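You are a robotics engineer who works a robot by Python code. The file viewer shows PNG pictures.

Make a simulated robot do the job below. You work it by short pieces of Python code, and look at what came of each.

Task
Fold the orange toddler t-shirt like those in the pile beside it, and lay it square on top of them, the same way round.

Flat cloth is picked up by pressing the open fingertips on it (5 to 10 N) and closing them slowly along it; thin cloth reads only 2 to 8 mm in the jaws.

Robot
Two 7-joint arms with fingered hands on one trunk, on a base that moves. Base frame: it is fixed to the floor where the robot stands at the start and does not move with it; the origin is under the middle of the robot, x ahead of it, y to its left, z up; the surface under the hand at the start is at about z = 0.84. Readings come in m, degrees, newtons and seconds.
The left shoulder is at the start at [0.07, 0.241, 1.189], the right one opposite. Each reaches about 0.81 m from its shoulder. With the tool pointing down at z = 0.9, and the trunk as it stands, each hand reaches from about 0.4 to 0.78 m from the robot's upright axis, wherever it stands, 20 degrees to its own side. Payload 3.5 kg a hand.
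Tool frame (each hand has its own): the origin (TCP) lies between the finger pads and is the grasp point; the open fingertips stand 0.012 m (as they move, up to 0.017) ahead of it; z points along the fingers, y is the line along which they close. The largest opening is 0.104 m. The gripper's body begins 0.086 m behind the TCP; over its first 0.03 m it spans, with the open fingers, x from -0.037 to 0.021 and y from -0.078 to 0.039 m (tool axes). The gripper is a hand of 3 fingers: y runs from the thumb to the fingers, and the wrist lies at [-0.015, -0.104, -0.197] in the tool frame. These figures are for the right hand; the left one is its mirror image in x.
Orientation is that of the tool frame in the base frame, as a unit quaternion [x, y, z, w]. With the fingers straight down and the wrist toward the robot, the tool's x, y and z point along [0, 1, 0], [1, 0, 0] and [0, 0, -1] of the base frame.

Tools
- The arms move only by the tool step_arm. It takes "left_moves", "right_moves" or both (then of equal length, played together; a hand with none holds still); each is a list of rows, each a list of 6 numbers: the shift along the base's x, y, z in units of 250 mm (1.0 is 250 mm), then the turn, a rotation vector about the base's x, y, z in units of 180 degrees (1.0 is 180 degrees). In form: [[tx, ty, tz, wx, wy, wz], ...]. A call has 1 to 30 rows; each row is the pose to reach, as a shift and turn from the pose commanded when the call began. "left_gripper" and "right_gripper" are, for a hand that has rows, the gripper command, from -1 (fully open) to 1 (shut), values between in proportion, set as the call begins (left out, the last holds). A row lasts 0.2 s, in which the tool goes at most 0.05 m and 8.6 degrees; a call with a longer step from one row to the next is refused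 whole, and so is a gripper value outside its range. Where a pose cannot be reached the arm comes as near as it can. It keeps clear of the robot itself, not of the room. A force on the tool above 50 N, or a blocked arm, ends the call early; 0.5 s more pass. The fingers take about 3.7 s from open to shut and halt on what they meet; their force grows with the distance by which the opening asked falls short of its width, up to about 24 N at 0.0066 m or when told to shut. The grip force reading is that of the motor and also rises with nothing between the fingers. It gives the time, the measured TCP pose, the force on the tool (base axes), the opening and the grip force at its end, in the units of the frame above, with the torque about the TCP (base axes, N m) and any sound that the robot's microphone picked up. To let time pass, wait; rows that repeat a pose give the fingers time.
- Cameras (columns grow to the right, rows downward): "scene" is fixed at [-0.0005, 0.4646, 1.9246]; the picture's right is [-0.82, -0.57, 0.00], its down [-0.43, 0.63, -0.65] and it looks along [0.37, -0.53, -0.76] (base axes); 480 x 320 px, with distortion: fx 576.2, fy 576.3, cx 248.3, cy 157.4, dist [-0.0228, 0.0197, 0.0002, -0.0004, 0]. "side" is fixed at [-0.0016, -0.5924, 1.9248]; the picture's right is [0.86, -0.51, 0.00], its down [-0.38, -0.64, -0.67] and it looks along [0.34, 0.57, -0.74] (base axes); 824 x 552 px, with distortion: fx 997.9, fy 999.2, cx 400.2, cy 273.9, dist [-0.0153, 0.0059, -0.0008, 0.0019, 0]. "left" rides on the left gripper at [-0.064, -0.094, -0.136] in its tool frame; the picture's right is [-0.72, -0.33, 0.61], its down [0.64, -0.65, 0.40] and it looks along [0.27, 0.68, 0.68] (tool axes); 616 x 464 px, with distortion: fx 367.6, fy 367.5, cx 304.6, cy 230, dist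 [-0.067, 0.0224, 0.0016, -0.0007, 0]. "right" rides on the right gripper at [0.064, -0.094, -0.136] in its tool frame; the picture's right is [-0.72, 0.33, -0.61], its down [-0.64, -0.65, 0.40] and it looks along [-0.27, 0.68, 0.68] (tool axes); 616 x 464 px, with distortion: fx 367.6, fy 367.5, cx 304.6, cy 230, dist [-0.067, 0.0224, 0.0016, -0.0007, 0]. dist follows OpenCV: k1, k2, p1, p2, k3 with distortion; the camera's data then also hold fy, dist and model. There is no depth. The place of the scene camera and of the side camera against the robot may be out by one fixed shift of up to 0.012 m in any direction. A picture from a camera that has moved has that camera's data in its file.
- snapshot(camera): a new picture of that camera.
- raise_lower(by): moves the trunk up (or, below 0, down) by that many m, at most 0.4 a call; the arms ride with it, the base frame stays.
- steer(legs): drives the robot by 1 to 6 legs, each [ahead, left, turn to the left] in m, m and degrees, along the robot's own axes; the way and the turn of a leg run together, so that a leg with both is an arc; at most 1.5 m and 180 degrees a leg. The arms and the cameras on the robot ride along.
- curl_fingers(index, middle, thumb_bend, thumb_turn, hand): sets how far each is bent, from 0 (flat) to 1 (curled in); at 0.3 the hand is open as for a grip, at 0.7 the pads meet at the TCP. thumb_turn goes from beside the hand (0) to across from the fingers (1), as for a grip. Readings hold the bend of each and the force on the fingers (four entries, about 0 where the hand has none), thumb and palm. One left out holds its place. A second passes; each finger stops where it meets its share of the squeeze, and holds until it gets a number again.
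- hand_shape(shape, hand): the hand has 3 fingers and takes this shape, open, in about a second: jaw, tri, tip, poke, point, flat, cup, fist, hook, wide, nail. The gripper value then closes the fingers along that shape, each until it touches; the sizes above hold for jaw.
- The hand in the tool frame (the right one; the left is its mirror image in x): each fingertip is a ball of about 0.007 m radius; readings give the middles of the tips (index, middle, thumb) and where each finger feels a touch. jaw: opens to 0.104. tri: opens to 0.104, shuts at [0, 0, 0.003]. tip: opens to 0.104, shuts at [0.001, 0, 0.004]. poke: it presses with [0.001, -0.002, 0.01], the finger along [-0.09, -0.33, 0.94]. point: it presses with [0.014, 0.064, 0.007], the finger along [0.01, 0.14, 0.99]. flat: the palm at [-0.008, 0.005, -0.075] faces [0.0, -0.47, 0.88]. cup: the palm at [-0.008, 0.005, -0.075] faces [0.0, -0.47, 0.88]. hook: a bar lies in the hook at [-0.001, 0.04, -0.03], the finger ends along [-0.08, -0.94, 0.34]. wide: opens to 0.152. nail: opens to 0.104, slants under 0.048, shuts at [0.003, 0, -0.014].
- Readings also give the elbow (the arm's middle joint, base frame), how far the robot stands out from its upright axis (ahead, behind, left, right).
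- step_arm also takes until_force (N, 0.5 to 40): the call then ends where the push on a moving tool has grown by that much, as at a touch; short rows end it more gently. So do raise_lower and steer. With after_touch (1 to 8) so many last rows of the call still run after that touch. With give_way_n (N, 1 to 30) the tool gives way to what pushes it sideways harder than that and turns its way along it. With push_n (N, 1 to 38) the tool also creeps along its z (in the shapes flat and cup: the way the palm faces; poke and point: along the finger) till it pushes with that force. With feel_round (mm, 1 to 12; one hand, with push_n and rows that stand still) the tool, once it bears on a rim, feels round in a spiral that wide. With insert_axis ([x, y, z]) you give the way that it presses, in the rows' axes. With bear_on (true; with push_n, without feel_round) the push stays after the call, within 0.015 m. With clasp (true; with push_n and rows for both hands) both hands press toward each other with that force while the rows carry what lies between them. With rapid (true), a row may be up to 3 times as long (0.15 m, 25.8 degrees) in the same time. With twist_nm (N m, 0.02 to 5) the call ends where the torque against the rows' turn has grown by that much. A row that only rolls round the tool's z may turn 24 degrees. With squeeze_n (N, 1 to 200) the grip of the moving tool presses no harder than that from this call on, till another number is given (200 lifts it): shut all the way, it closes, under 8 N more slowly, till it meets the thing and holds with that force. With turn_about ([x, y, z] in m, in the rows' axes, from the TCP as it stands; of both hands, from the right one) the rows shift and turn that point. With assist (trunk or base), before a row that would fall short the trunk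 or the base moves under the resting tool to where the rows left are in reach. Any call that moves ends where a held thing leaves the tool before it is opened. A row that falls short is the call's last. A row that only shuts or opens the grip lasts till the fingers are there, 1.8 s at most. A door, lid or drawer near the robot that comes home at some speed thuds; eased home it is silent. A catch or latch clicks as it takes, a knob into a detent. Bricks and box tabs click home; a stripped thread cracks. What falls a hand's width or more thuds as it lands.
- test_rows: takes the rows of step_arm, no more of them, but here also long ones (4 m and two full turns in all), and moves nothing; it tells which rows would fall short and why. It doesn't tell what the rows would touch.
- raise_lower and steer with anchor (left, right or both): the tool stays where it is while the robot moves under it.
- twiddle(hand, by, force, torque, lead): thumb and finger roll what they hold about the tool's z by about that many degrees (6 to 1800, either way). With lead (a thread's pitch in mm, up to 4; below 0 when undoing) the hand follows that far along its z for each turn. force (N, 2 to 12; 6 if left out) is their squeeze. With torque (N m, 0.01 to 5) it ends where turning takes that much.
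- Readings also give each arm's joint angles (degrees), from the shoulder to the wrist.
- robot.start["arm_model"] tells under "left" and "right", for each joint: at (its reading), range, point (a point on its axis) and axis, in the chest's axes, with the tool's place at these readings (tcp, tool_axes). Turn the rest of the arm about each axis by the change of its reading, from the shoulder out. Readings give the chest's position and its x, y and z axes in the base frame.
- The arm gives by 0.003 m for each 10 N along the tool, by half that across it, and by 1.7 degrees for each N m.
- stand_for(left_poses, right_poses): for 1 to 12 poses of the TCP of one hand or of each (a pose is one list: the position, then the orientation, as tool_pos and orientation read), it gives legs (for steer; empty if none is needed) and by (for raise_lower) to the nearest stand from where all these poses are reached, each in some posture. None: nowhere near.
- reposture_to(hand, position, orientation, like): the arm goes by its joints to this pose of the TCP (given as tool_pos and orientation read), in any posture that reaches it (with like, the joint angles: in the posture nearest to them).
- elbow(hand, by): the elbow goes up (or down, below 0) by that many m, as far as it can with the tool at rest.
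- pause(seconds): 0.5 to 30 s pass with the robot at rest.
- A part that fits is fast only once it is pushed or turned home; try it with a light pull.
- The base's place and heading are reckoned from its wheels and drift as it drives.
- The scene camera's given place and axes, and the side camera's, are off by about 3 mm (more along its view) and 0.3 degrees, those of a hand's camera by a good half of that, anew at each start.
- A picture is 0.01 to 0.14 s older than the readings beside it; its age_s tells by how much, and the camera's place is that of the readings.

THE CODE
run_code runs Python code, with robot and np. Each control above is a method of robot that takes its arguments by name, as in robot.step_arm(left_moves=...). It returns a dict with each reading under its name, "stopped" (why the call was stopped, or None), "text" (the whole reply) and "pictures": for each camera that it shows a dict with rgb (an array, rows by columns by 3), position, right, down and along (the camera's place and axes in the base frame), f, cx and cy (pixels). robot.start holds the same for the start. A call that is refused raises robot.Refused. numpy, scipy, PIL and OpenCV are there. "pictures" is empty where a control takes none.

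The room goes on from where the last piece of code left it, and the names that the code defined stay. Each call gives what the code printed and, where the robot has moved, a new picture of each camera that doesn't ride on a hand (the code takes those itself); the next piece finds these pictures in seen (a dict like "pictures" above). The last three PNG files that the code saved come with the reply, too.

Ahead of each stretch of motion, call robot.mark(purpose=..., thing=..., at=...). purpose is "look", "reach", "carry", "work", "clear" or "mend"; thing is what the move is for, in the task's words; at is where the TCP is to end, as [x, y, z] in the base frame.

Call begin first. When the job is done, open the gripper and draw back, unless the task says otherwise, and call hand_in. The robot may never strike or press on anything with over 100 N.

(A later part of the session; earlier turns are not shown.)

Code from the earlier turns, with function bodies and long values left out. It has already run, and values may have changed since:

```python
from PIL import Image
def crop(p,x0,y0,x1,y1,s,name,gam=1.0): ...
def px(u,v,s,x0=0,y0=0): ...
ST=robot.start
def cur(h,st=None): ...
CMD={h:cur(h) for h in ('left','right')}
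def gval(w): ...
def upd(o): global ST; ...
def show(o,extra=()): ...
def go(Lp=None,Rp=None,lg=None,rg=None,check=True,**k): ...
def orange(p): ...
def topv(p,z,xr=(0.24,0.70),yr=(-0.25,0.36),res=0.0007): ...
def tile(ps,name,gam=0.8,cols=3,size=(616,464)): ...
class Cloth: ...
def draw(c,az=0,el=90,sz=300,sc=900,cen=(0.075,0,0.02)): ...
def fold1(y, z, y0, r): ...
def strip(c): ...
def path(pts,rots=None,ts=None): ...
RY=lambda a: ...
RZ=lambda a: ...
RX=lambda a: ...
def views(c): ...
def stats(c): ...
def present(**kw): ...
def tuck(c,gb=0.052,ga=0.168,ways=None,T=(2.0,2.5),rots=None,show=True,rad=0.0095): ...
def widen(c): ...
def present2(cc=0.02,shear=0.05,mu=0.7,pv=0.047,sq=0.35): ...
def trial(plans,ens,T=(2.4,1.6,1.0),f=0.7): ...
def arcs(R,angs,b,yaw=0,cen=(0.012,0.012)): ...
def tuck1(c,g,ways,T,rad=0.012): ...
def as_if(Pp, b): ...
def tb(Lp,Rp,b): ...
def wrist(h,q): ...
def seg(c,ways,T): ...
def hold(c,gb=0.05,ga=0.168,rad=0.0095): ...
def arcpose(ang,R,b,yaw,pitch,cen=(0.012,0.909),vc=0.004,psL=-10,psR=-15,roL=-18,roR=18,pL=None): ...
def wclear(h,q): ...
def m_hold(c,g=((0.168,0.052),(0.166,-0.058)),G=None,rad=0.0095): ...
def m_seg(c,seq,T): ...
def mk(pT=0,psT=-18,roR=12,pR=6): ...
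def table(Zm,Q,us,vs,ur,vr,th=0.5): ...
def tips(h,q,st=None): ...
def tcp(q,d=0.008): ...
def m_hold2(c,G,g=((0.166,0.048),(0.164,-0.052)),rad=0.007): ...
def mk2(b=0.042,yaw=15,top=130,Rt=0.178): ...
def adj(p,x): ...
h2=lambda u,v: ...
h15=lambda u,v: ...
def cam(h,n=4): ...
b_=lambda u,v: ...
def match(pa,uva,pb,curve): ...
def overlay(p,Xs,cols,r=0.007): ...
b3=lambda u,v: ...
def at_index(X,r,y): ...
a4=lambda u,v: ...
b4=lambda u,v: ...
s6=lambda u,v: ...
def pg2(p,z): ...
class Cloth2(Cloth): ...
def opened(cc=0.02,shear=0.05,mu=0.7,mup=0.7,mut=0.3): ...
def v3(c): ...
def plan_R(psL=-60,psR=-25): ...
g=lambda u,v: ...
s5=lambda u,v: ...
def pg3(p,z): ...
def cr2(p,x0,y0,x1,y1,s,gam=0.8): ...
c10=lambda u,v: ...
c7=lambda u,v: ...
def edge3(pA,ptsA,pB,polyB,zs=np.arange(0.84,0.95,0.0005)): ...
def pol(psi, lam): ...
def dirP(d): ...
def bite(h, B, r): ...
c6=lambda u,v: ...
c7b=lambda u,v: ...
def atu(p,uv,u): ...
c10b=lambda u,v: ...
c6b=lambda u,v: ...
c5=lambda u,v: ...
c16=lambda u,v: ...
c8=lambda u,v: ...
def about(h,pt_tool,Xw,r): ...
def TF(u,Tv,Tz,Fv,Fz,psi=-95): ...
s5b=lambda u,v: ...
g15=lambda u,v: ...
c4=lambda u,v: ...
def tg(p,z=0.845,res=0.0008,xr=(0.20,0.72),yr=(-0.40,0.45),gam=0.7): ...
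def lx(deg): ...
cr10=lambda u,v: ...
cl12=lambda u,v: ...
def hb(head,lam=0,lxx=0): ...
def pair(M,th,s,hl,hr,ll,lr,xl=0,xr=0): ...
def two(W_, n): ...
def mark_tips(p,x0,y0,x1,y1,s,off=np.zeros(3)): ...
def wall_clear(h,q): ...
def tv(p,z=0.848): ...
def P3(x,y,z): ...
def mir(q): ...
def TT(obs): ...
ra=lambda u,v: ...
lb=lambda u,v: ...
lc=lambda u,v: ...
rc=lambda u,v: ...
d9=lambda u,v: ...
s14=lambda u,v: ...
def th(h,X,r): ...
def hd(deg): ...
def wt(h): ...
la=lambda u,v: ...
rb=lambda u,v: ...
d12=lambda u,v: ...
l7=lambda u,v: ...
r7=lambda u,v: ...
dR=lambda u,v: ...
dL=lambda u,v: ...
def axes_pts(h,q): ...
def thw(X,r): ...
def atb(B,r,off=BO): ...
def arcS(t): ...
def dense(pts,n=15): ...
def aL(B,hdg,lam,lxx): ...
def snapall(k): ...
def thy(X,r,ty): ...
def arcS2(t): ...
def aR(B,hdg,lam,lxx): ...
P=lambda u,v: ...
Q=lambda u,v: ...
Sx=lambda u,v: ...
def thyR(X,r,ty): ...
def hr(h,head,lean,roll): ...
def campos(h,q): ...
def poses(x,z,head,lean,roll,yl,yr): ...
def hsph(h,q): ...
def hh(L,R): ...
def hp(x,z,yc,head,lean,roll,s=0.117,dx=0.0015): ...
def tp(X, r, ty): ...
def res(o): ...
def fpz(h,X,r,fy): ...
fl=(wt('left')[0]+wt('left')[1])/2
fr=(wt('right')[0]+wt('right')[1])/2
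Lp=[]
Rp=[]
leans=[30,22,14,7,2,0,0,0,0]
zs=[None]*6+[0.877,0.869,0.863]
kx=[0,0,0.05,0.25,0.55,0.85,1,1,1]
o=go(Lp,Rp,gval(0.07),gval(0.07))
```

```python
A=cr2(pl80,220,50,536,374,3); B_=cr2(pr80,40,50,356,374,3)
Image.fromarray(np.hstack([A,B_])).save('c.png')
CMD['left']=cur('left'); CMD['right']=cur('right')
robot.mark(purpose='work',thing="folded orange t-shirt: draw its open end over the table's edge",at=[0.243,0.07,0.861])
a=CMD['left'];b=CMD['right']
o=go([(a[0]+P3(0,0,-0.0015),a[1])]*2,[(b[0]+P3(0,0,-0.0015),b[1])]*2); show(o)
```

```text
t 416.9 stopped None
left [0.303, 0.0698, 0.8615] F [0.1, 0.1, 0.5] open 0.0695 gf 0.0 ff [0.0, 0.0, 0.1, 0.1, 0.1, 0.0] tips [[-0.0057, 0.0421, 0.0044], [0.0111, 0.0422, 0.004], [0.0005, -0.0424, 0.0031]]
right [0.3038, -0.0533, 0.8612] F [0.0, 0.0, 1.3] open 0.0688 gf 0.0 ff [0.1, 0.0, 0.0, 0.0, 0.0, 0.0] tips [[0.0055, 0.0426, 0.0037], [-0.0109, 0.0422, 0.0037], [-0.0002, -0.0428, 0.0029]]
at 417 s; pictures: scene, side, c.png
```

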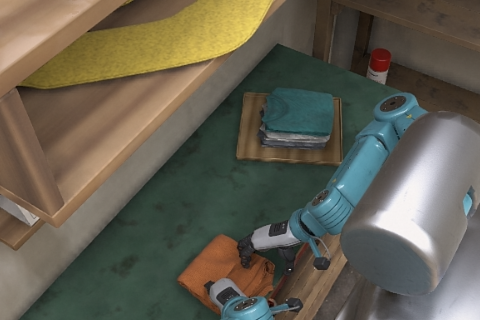

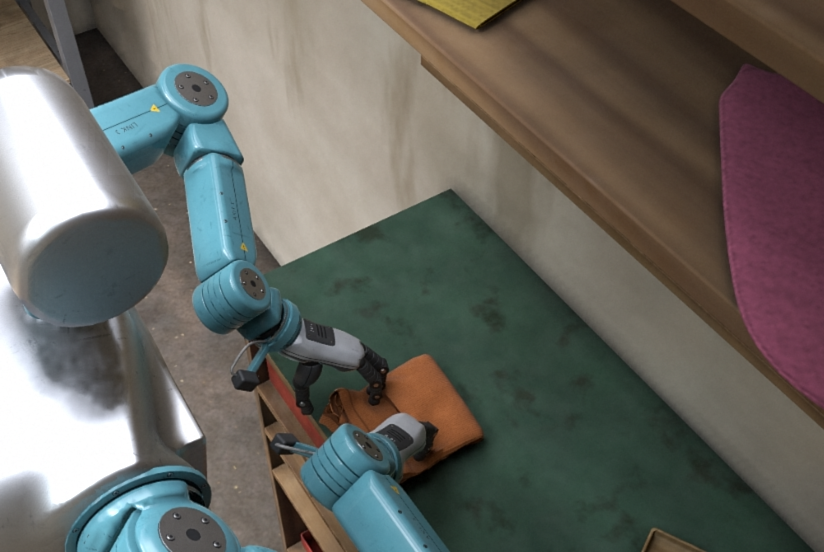

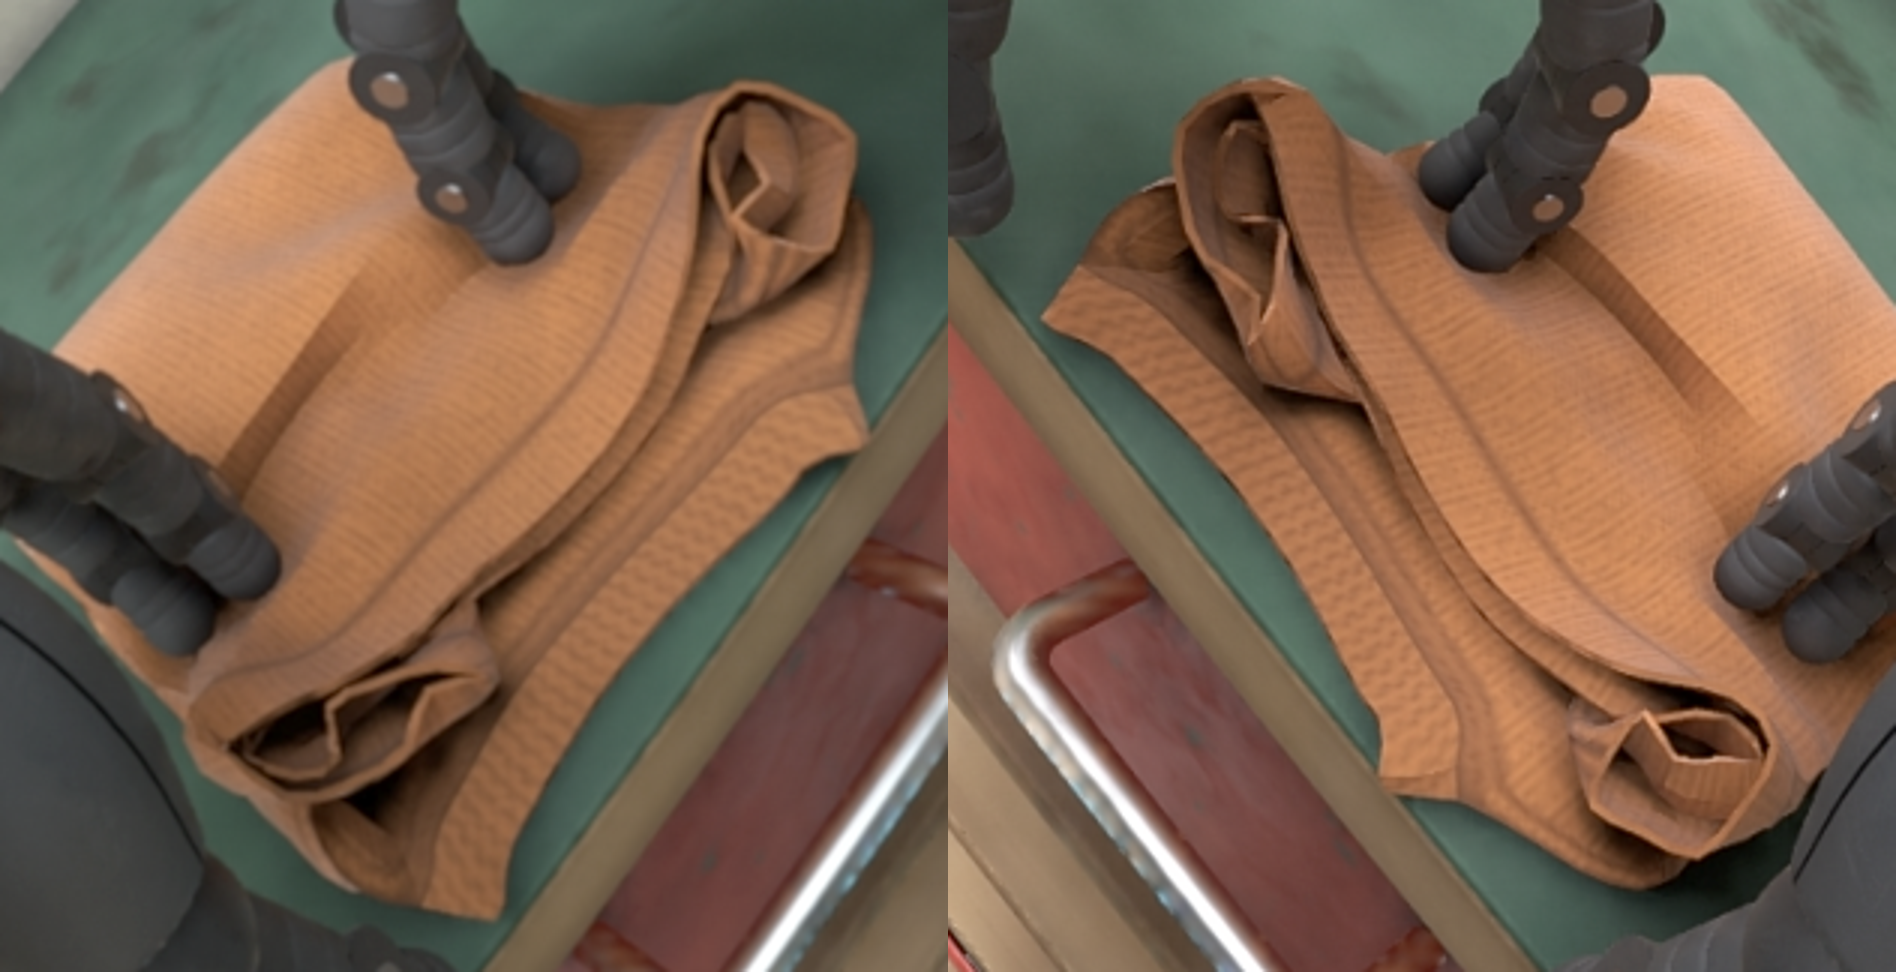

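```python
for nm,l,r in [('Lhem fold',(232,745),(305,93)),('Lflap corner',(428,688),(308,338)),('Rhem inner',(738,218),(700,712)),('Rhem low',(835,250),(750,855)),('Ltip',(500,918),(95,318)),('Rtip',(867,443),(435,790))]:
    print(nm,TT([(pl80,px(*l,3,220,50)),(pr80,px(*r,3,40,50))]))
a=CMD['left'];b=CMD['right']
o=go([a]*3,[b]*3,push_n=3); show(o)
print(np.round(wt('left'),4),np.round(wt('right'),4), ST['robot x, y, heading'])
o=robot.steer(legs=[[-0.06,0,0]]); upd(o); show(o); print(o['robot x, y, heading'])
CMD['left']=cur('left'); CMD['right']=cur('right')
print(np.round(wt('left'),4),np.round(wt('right'),4))
snapall(81)
```

```text
Lhem fold (array([0.299 , 0.0723, 0.8796]), array([0.0011, 0.0011]))
Lflap corner (array([0.2929, 0.0472, 0.854 ]), array([0.0017, 0.0017]))
Rhem inner (array([ 0.2939, -0.0405,  0.8686]), array([0.0009, 0.0009]))
Rhem low (array([ 0.3043, -0.0658,  0.8337]), array([0.0055, 0.0055]))
Ltip (array([0.2686, 0.0679, 0.8419]), array([0.0009, 0.0009]))
Rtip (array([ 0.2672, -0.0247,  0.8419]), array([0.0003, 0.0003]))
t 418.8 stopped None
left [0.3029, 0.0698, 0.8602] F [-0.3, -0.2, 2.2] open 0.0695 gf 0.1 ff [0.0, 0.0, 0.1, 0.0, 0.0, 0.0] tips [[-0.0057, 0.0421, 0.0044], [0.0111, 0.0422, 0.004], [0.0005, -0.0424, 0.0031]]
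right [0.3037, -0.0532, 0.8608] F [-0.2, 0.3, 2.1] open 0.0688 gf 0.0 ff [0.0, 0.0, 0.0, 0.1, 0.0, 0.0] tips [[0.0055, 0.0426, 0.0037], [-0.0109, 0.0422, 0.0037], [-0.0002, -0.0428, 0.0029]]
[[0.3406 0.0498 0.8579]
 [0.3464 0.0655 0.8567]
 [0.2632 0.0842 0.8555]] [[ 0.3419 -0.0332  0.8592]
 [ 0.3471 -0.0487  0.8576]
 [ 0.2636 -0.0676  0.8563]] [-0.0593, 0.0308, -0.4]
t 421.8 stopped None
left [0.2439, 0.07, 0.8599] F [-0.6, -0.4, 0.5] open 0.0695 gf 0.1 ff [0.1, 0.0, 0.1, 0.0, 0.0, 0.0] tips [[-0.0057, 0.0421, 0.0044], [0.0111, 0.0422, 0.004], [0.0005, -0.0424, 0.0031]]
right [0.2439, -0.0531, 0.8603] F [0.1, 0.8, 0.8] open 0.0688 gf 0.1 ff [0.0, 0.0, 0.0, 0.1, 0.0, 0.0] tips [[0.0055, 0.0426, 0.0037], [-0.0109, 0.0422, 0.0037], [-0.0002, -0.0428, 0.0029]]
[-0.1188, 0.0322, -0.4]
[[0.2816 0.05   0.8575]
 [0.2874 0.0657 0.8563]
 [0.2042 0.0844 0.8553]] [[ 0.2821 -0.0332  0.8586]
 [ 0.2873 -0.0486  0.857 ]
 [ 0.2037 -0.0675  0.8559]]
at 422 s; pictures: scene, side, b.png, a.png
```

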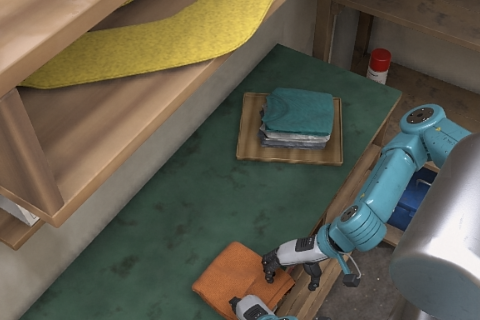

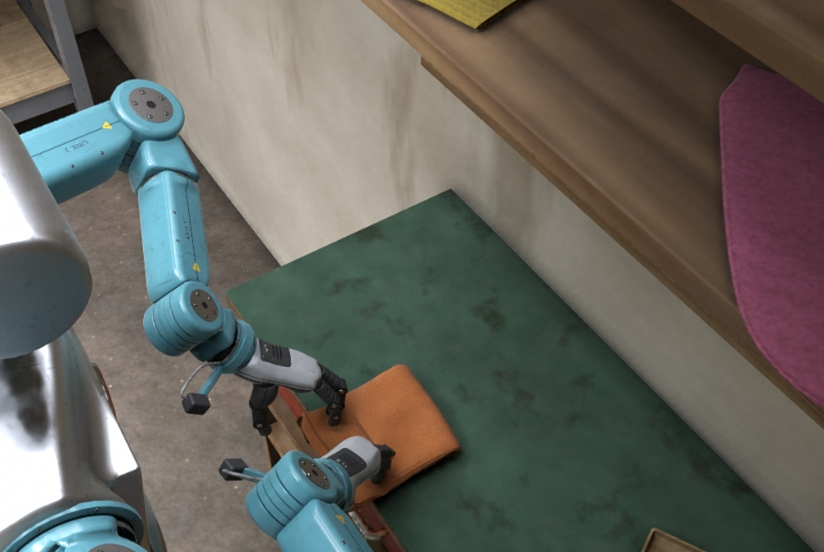

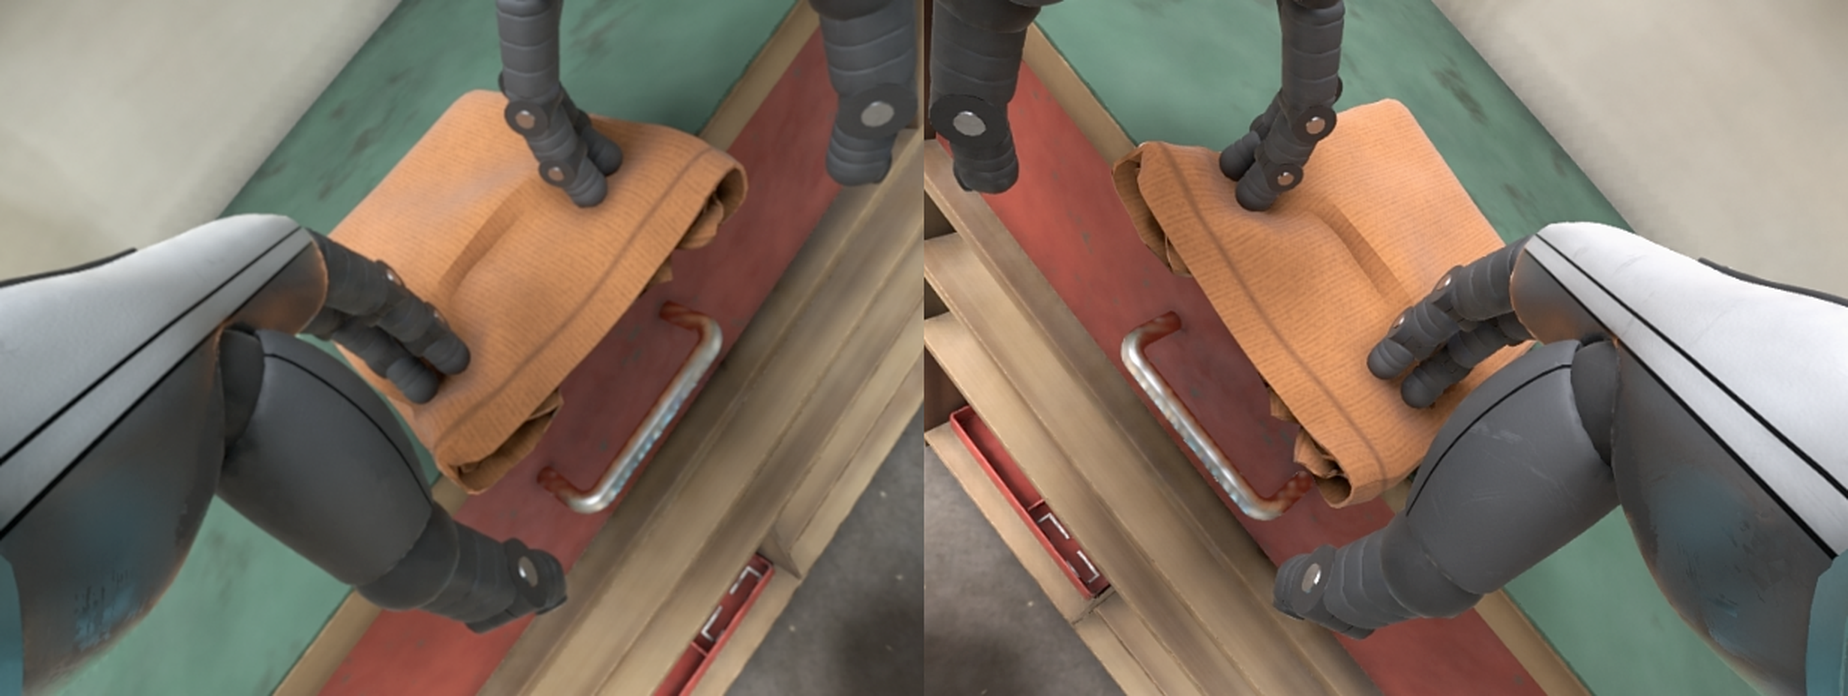

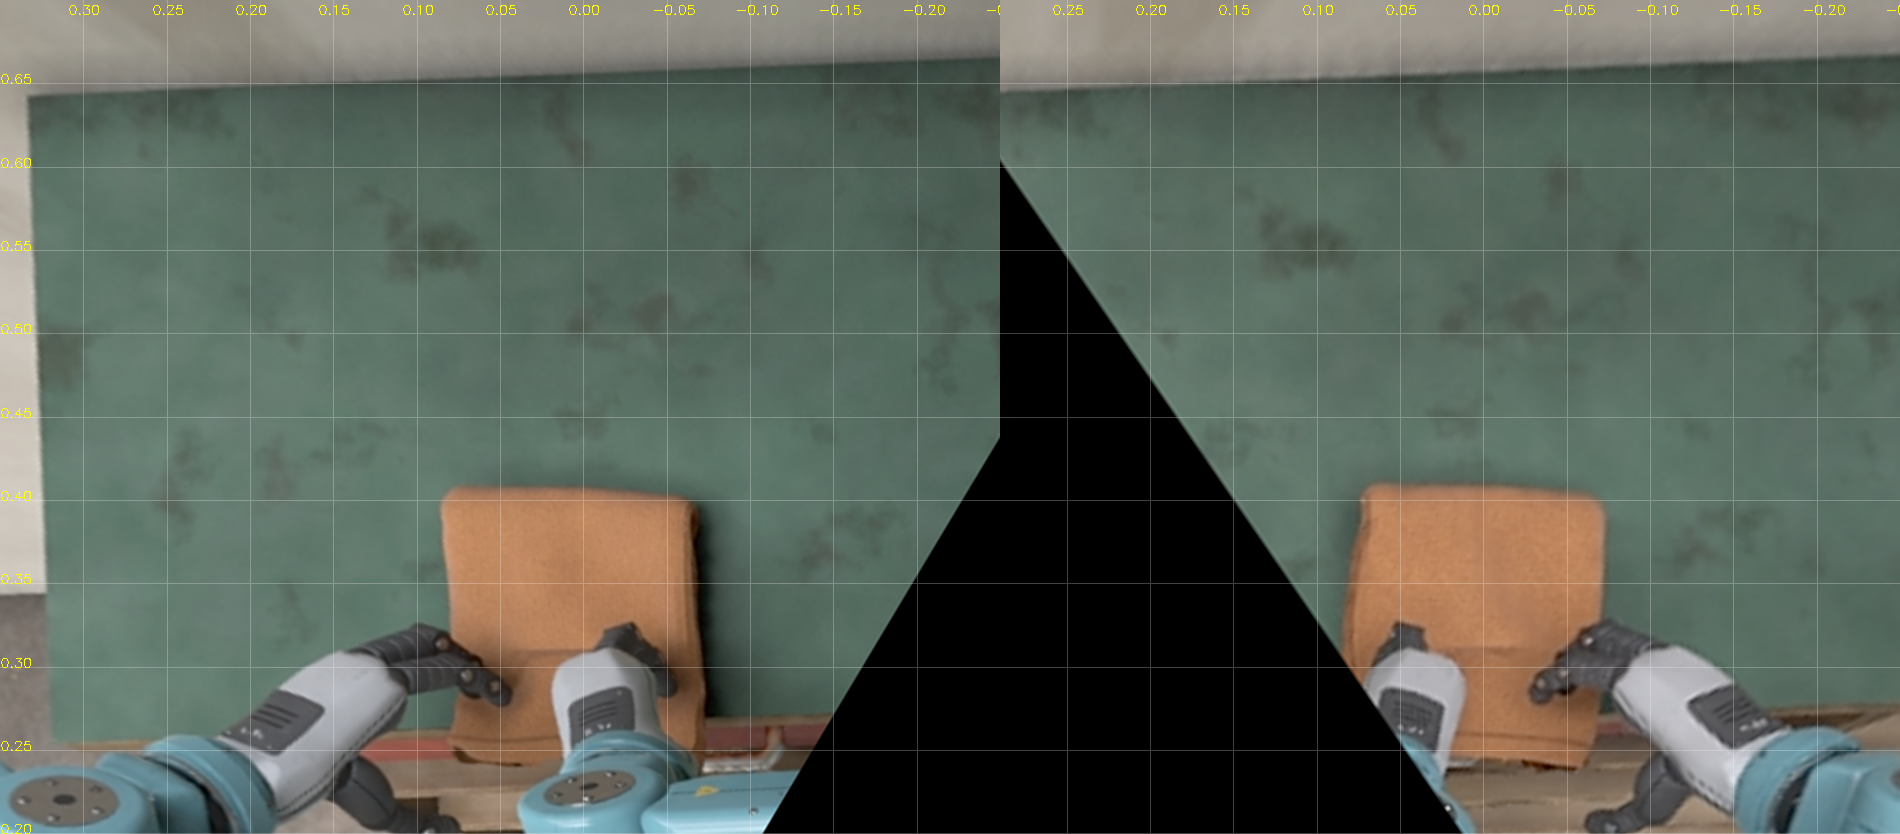

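```python
B0=np.array([-0.1170,0.0315,-0.7])
A=cr2(pl81,220,50,536,374,3); B_=cr2(pr81,40,50,356,374,3)
Image.fromarray(np.hstack([A,B_])).save('c.png')
crop(D81,280,350,480,530,7,'a.png',0.7)
crop(S81,180,230,310,320,11,'b.png',0.7)
```

```text
at 422 s; pictures: c.png, a.png, b.png
```

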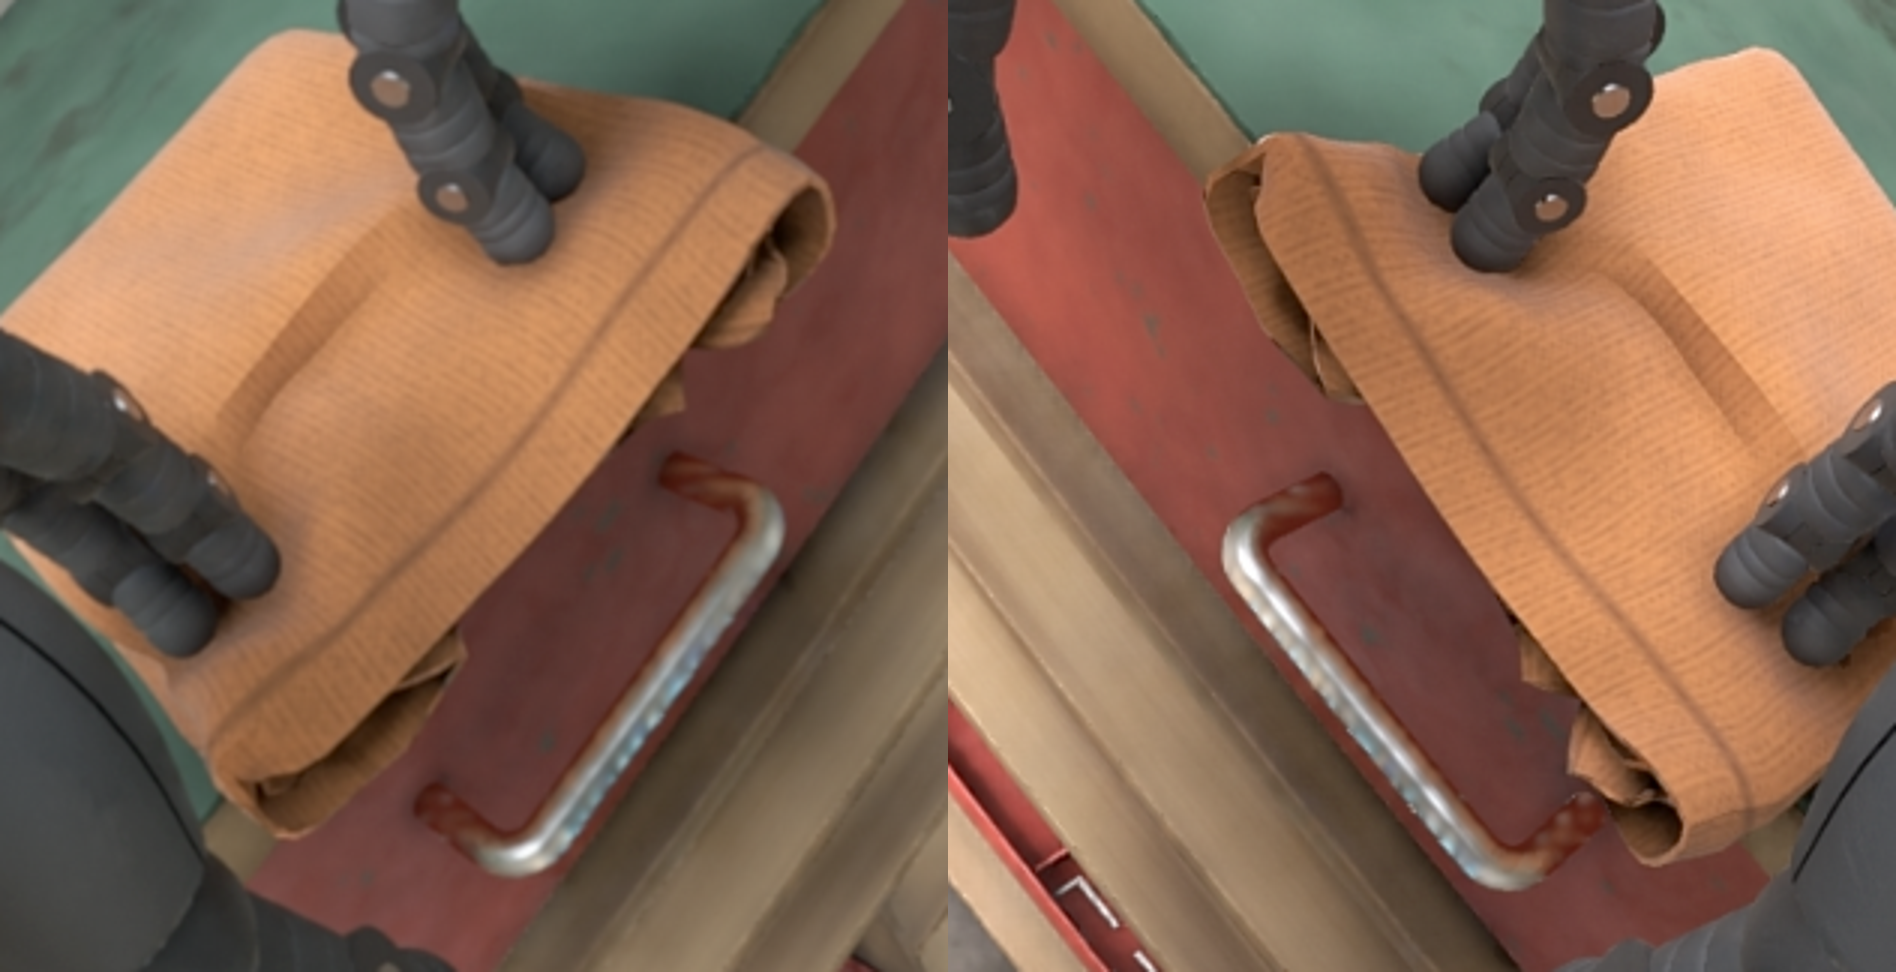

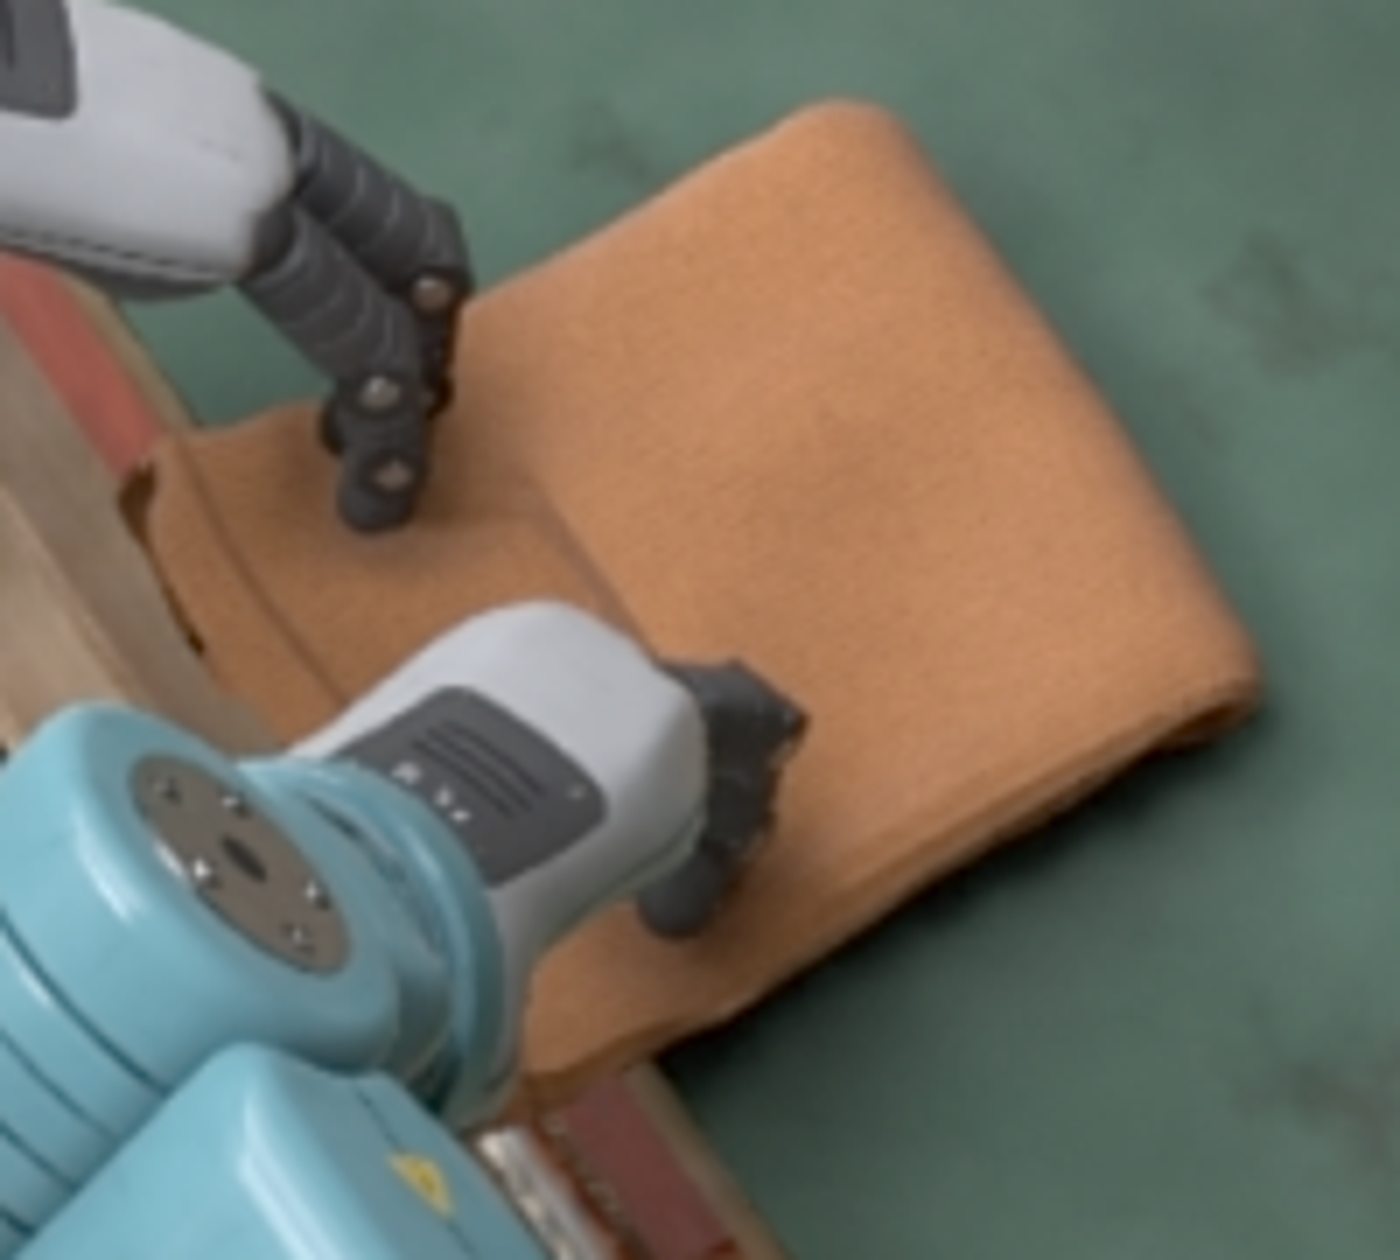

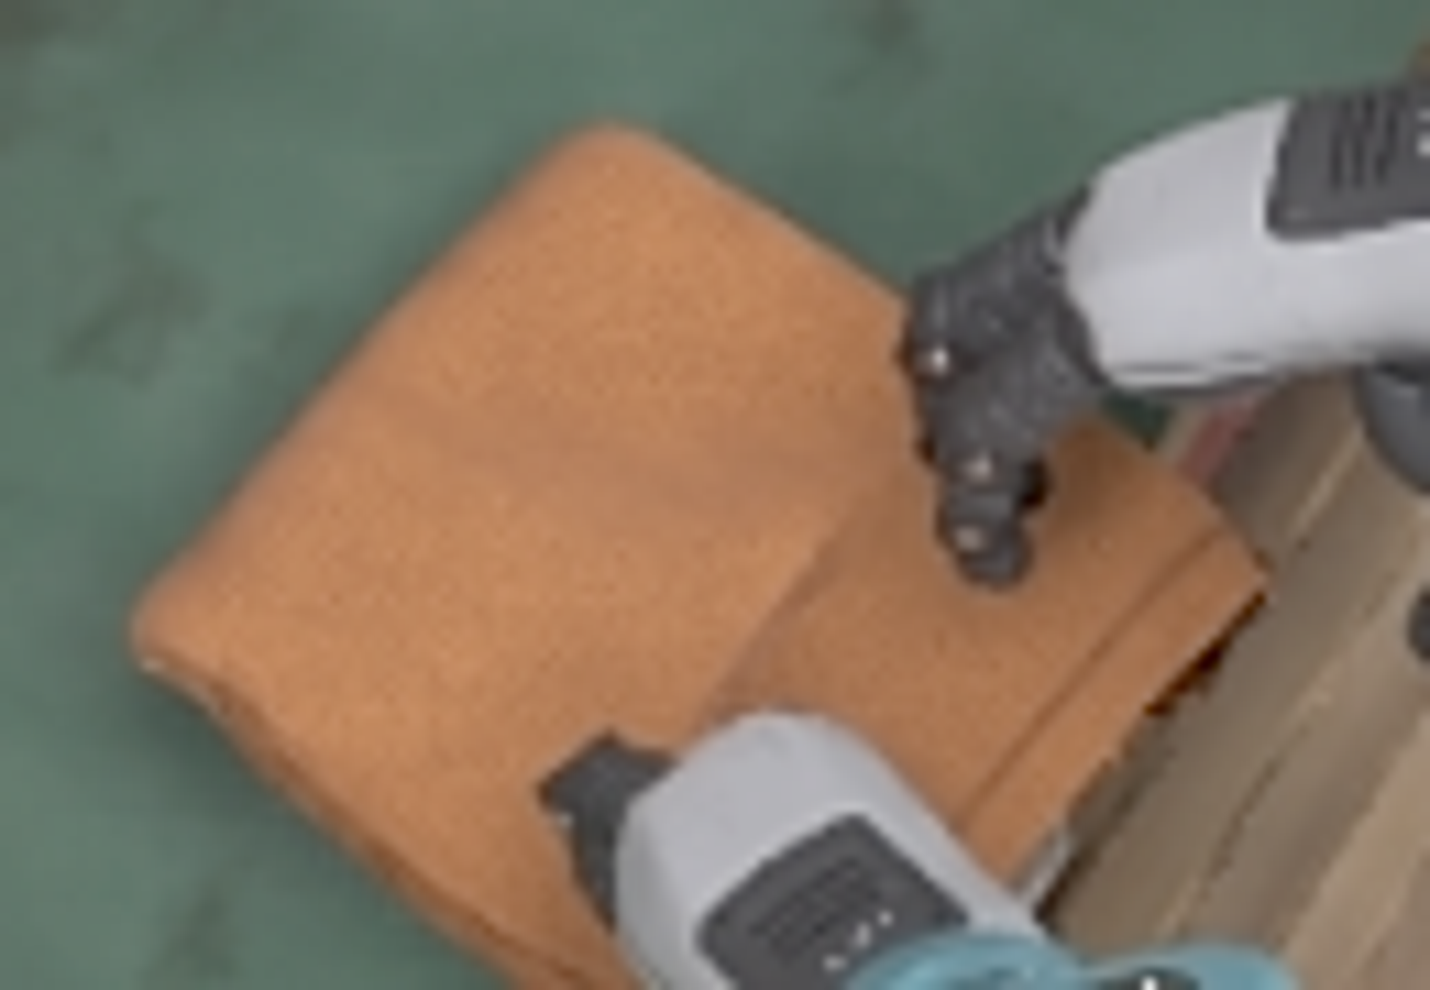

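```python
for nm,l,r in [('Rcollar tip',(685,410),(574,682)),('Rflap corner',(775,320),(622,772)),('Rhem fold',(835,215),(698,862)),('Lflap corner',(465,650),(375,392)),('Lhem fold',(285,835),(258,195)),('handle R foot',(675,468),(637,810))]:
    print(nm,TT([(pl81,px(*l,3,220,50)),(pr81,px(*r,3,40,50))]))
print('waist L',TT([(D81,px(850,105,7,280,350)),(S81,px(135,625,11,180,230))]))
print('waist R',TT([(D81,px(1255,670,7,280,350)),(S81,px(612,125,11,180,230))]))
print('waist L before',TT([(D80,(428,355)),(S80,(178,280))]),'R',TT([(D80,(484,436)),(S80,(220,235))]))
```

```text
Rcollar tip (array([ 0.2439, -0.0225,  0.8313]), array([0.0004, 0.0004]))
Rflap corner (array([ 0.2346, -0.0403,  0.8398]), array([0.0004, 0.0004]))
Rhem fold (array([ 0.2329, -0.0592,  0.8455]), array([0.0006, 0.0006]))
Lflap corner (array([0.241 , 0.038 , 0.8427]), array([0., 0.]))
Lhem fold (array([0.2458, 0.0816, 0.8442]), array([0.0002, 0.0002]))
handle R foot (array([ 0.3046, -0.053 ,  0.727 ]), array([0.0002, 0.0002]))
waist L (array([0.3995, 0.0735, 0.8692]), array([0.0023, 0.0023]))
waist R (array([ 0.3953, -0.0661,  0.8638]), array([0.0013, 0.0013]))
waist L before (array([0.4388, 0.0741, 0.8594]), array([0.0008, 0.0008])) R (array([ 0.4347, -0.0652,  0.8526]), array([0.0006, 0.0006]))
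at 422 s; pictures: none, as the robot has not moved
```

```python
robot.mark(purpose='mend',thing="folded orange t-shirt: slide its top half back to shoulder level",at=[0.272,0.07,0.865])
a=CMD['left'];b=CMD['right']
ks=np.array([0.03,0.12,0.28,0.47,0.66,0.83,0.95,1]); zs=[0.002,0.003,0.0035,0.004,0.0045,0.005,0.005,0.005]
Lp=[(a[0]+P3(0.027*k,0,z),a[1]) for k,z in zip(ks,zs)]
Rp=[(b[0]+P3(0.035*k,0,z-0.0005),b[1]) for k,z in zip(ks,zs)]
o=go(Lp,Rp); show(o)
print(np.round(wt('left'),4),np.round(wt('right'),4))
snapall(82)
A=cr2(pl82,220,50,536,374,3); B_=cr2(pr82,40,50,356,374,3)
Image.fromarray(np.hstack([A,B_])).save('b.png')
```

```text
t 424.4 stopped None
left [0.2712, 0.0699, 0.8654] F [-0.9, -0.5, -0.4] open 0.07 gf 0.1 ff [0.0, 0.1, 0.0, 0.0, 0.1, 0.1] tips [[-0.0057, 0.0421, 0.0044], [0.0111, 0.0422, 0.004], [0.0005, -0.0424, 0.0031]]
right [0.2789, -0.0536, 0.8651] F [-0.6, 0.6, 0.4] open 0.0685 gf 0.1 ff [0.0, 0.0, 0.0, 0.0, 0.1, 0.0] tips [[0.0055, 0.0426, 0.0037], [-0.0109, 0.0422, 0.0037], [-0.0002, -0.0428, 0.0029]]
[[0.3089 0.0499 0.863 ]
 [0.3147 0.0656 0.8618]
 [0.2315 0.0843 0.8608]] [[ 0.3171 -0.0337  0.8634]
 [ 0.3223 -0.0491  0.8618]
 [ 0.2387 -0.068   0.8607]]
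at 425 s; pictures: scene, side, a.png, b.png
```

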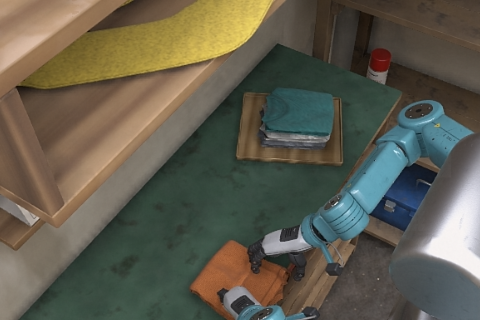

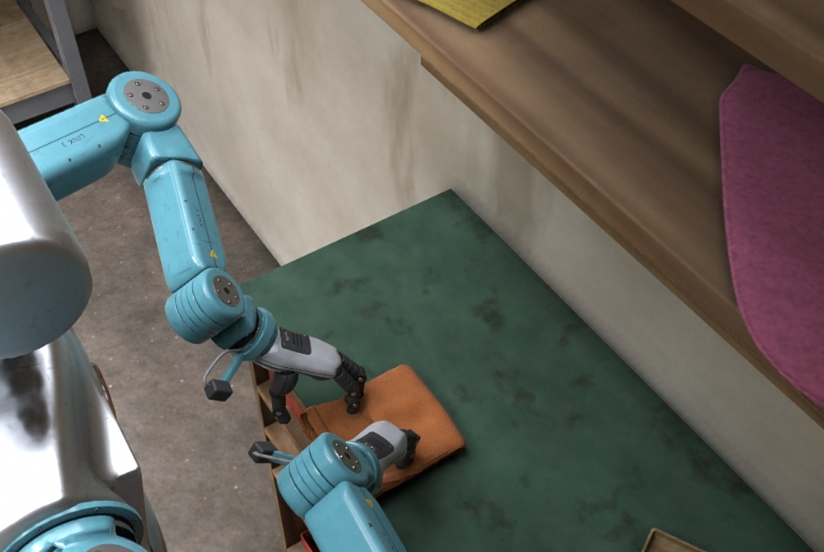

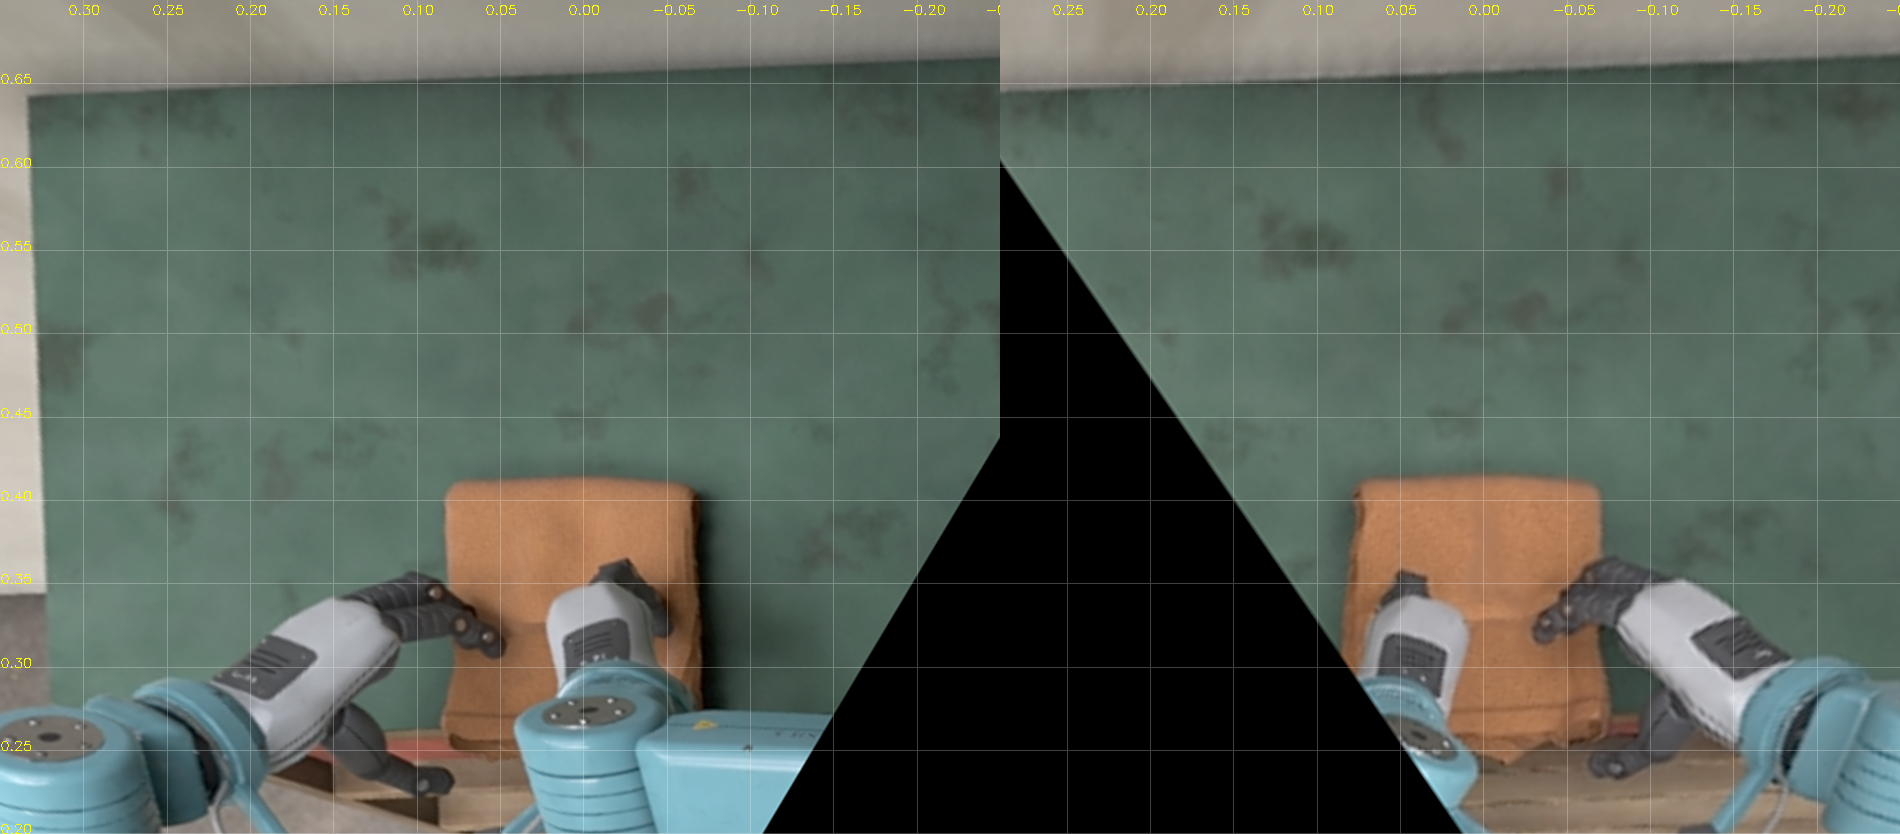

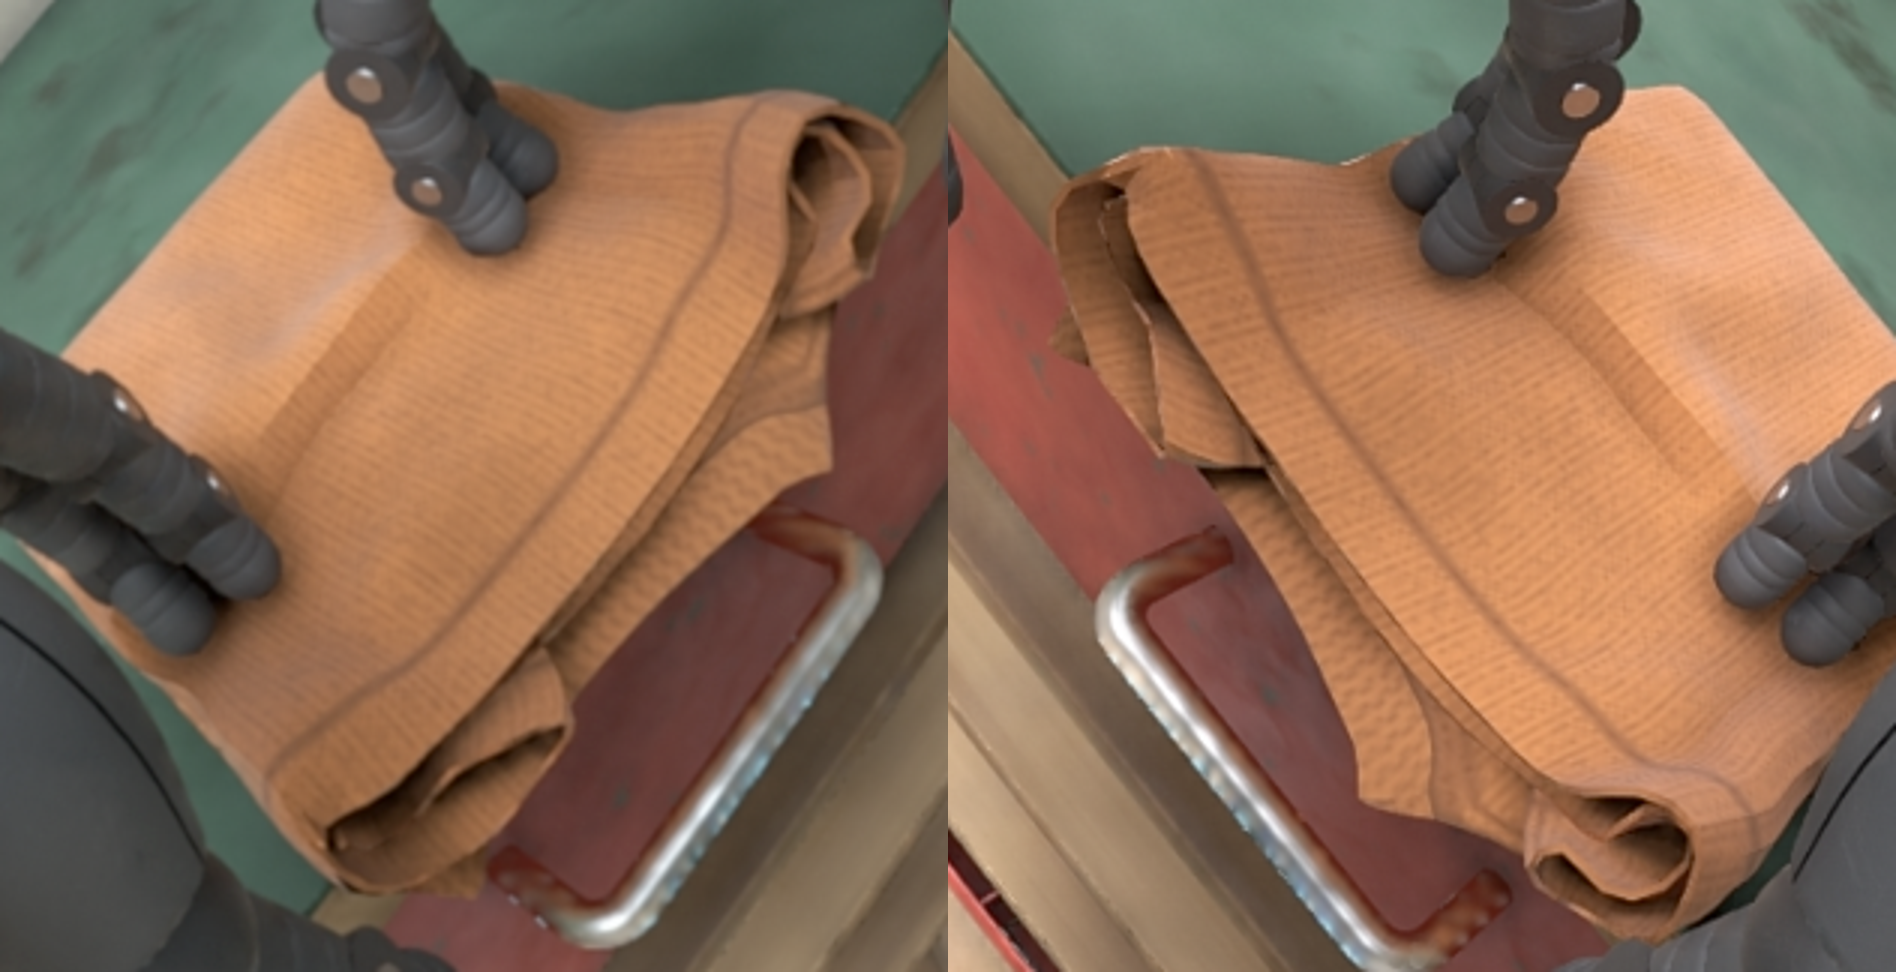

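```python
for nm,l,r in [('Rcollar tip',(832,468),(412,800)),('Rcollar base',(826,402),(487,818)),('Lcollar tip',(477,897),(103,345)),('Rflap corner',(857,280),(590,860)),('Rhem top',(800,125),(705,797)),('Lflap corner',(570,722),(214,455)),('Lhem fold',(325,835),(188,168)),('Lflap low',(545,640),(318,465))]:
    print(nm,TT([(pl82,px(*l,3,220,50)),(pr82,px(*r,3,40,50))]))
crop(D82,280,350,480,530,7,'a.png',0.7)
crop(S82,180,230,310,320,11,'b.png',0.7)
```

```text
Rcollar tip (array([ 0.2429, -0.0234,  0.834 ]), array([0.0003, 0.0003]))
Rcollar base (array([ 0.2495, -0.0329,  0.837 ]), array([0.0004, 0.0004]))
Lcollar tip (array([0.2471, 0.069 , 0.8341]), array([0.0006, 0.0006]))
Rflap corner (array([ 0.2506, -0.0478,  0.8515]), array([0.0008, 0.0008]))
Rhem top (array([ 0.2534, -0.0496,  0.8825]), array([0.0004, 0.0004]))
Lflap corner (array([0.2461, 0.0379, 0.8456]), array([0., 0.]))
Lhem fold (array([0.2585, 0.0749, 0.8652]), array([0.0024, 0.0024]))
Lflap low (array([0.2585, 0.0291, 0.8468]), array([0.0003, 0.0003]))
at 425 s; pictures: a.png, b.png
```

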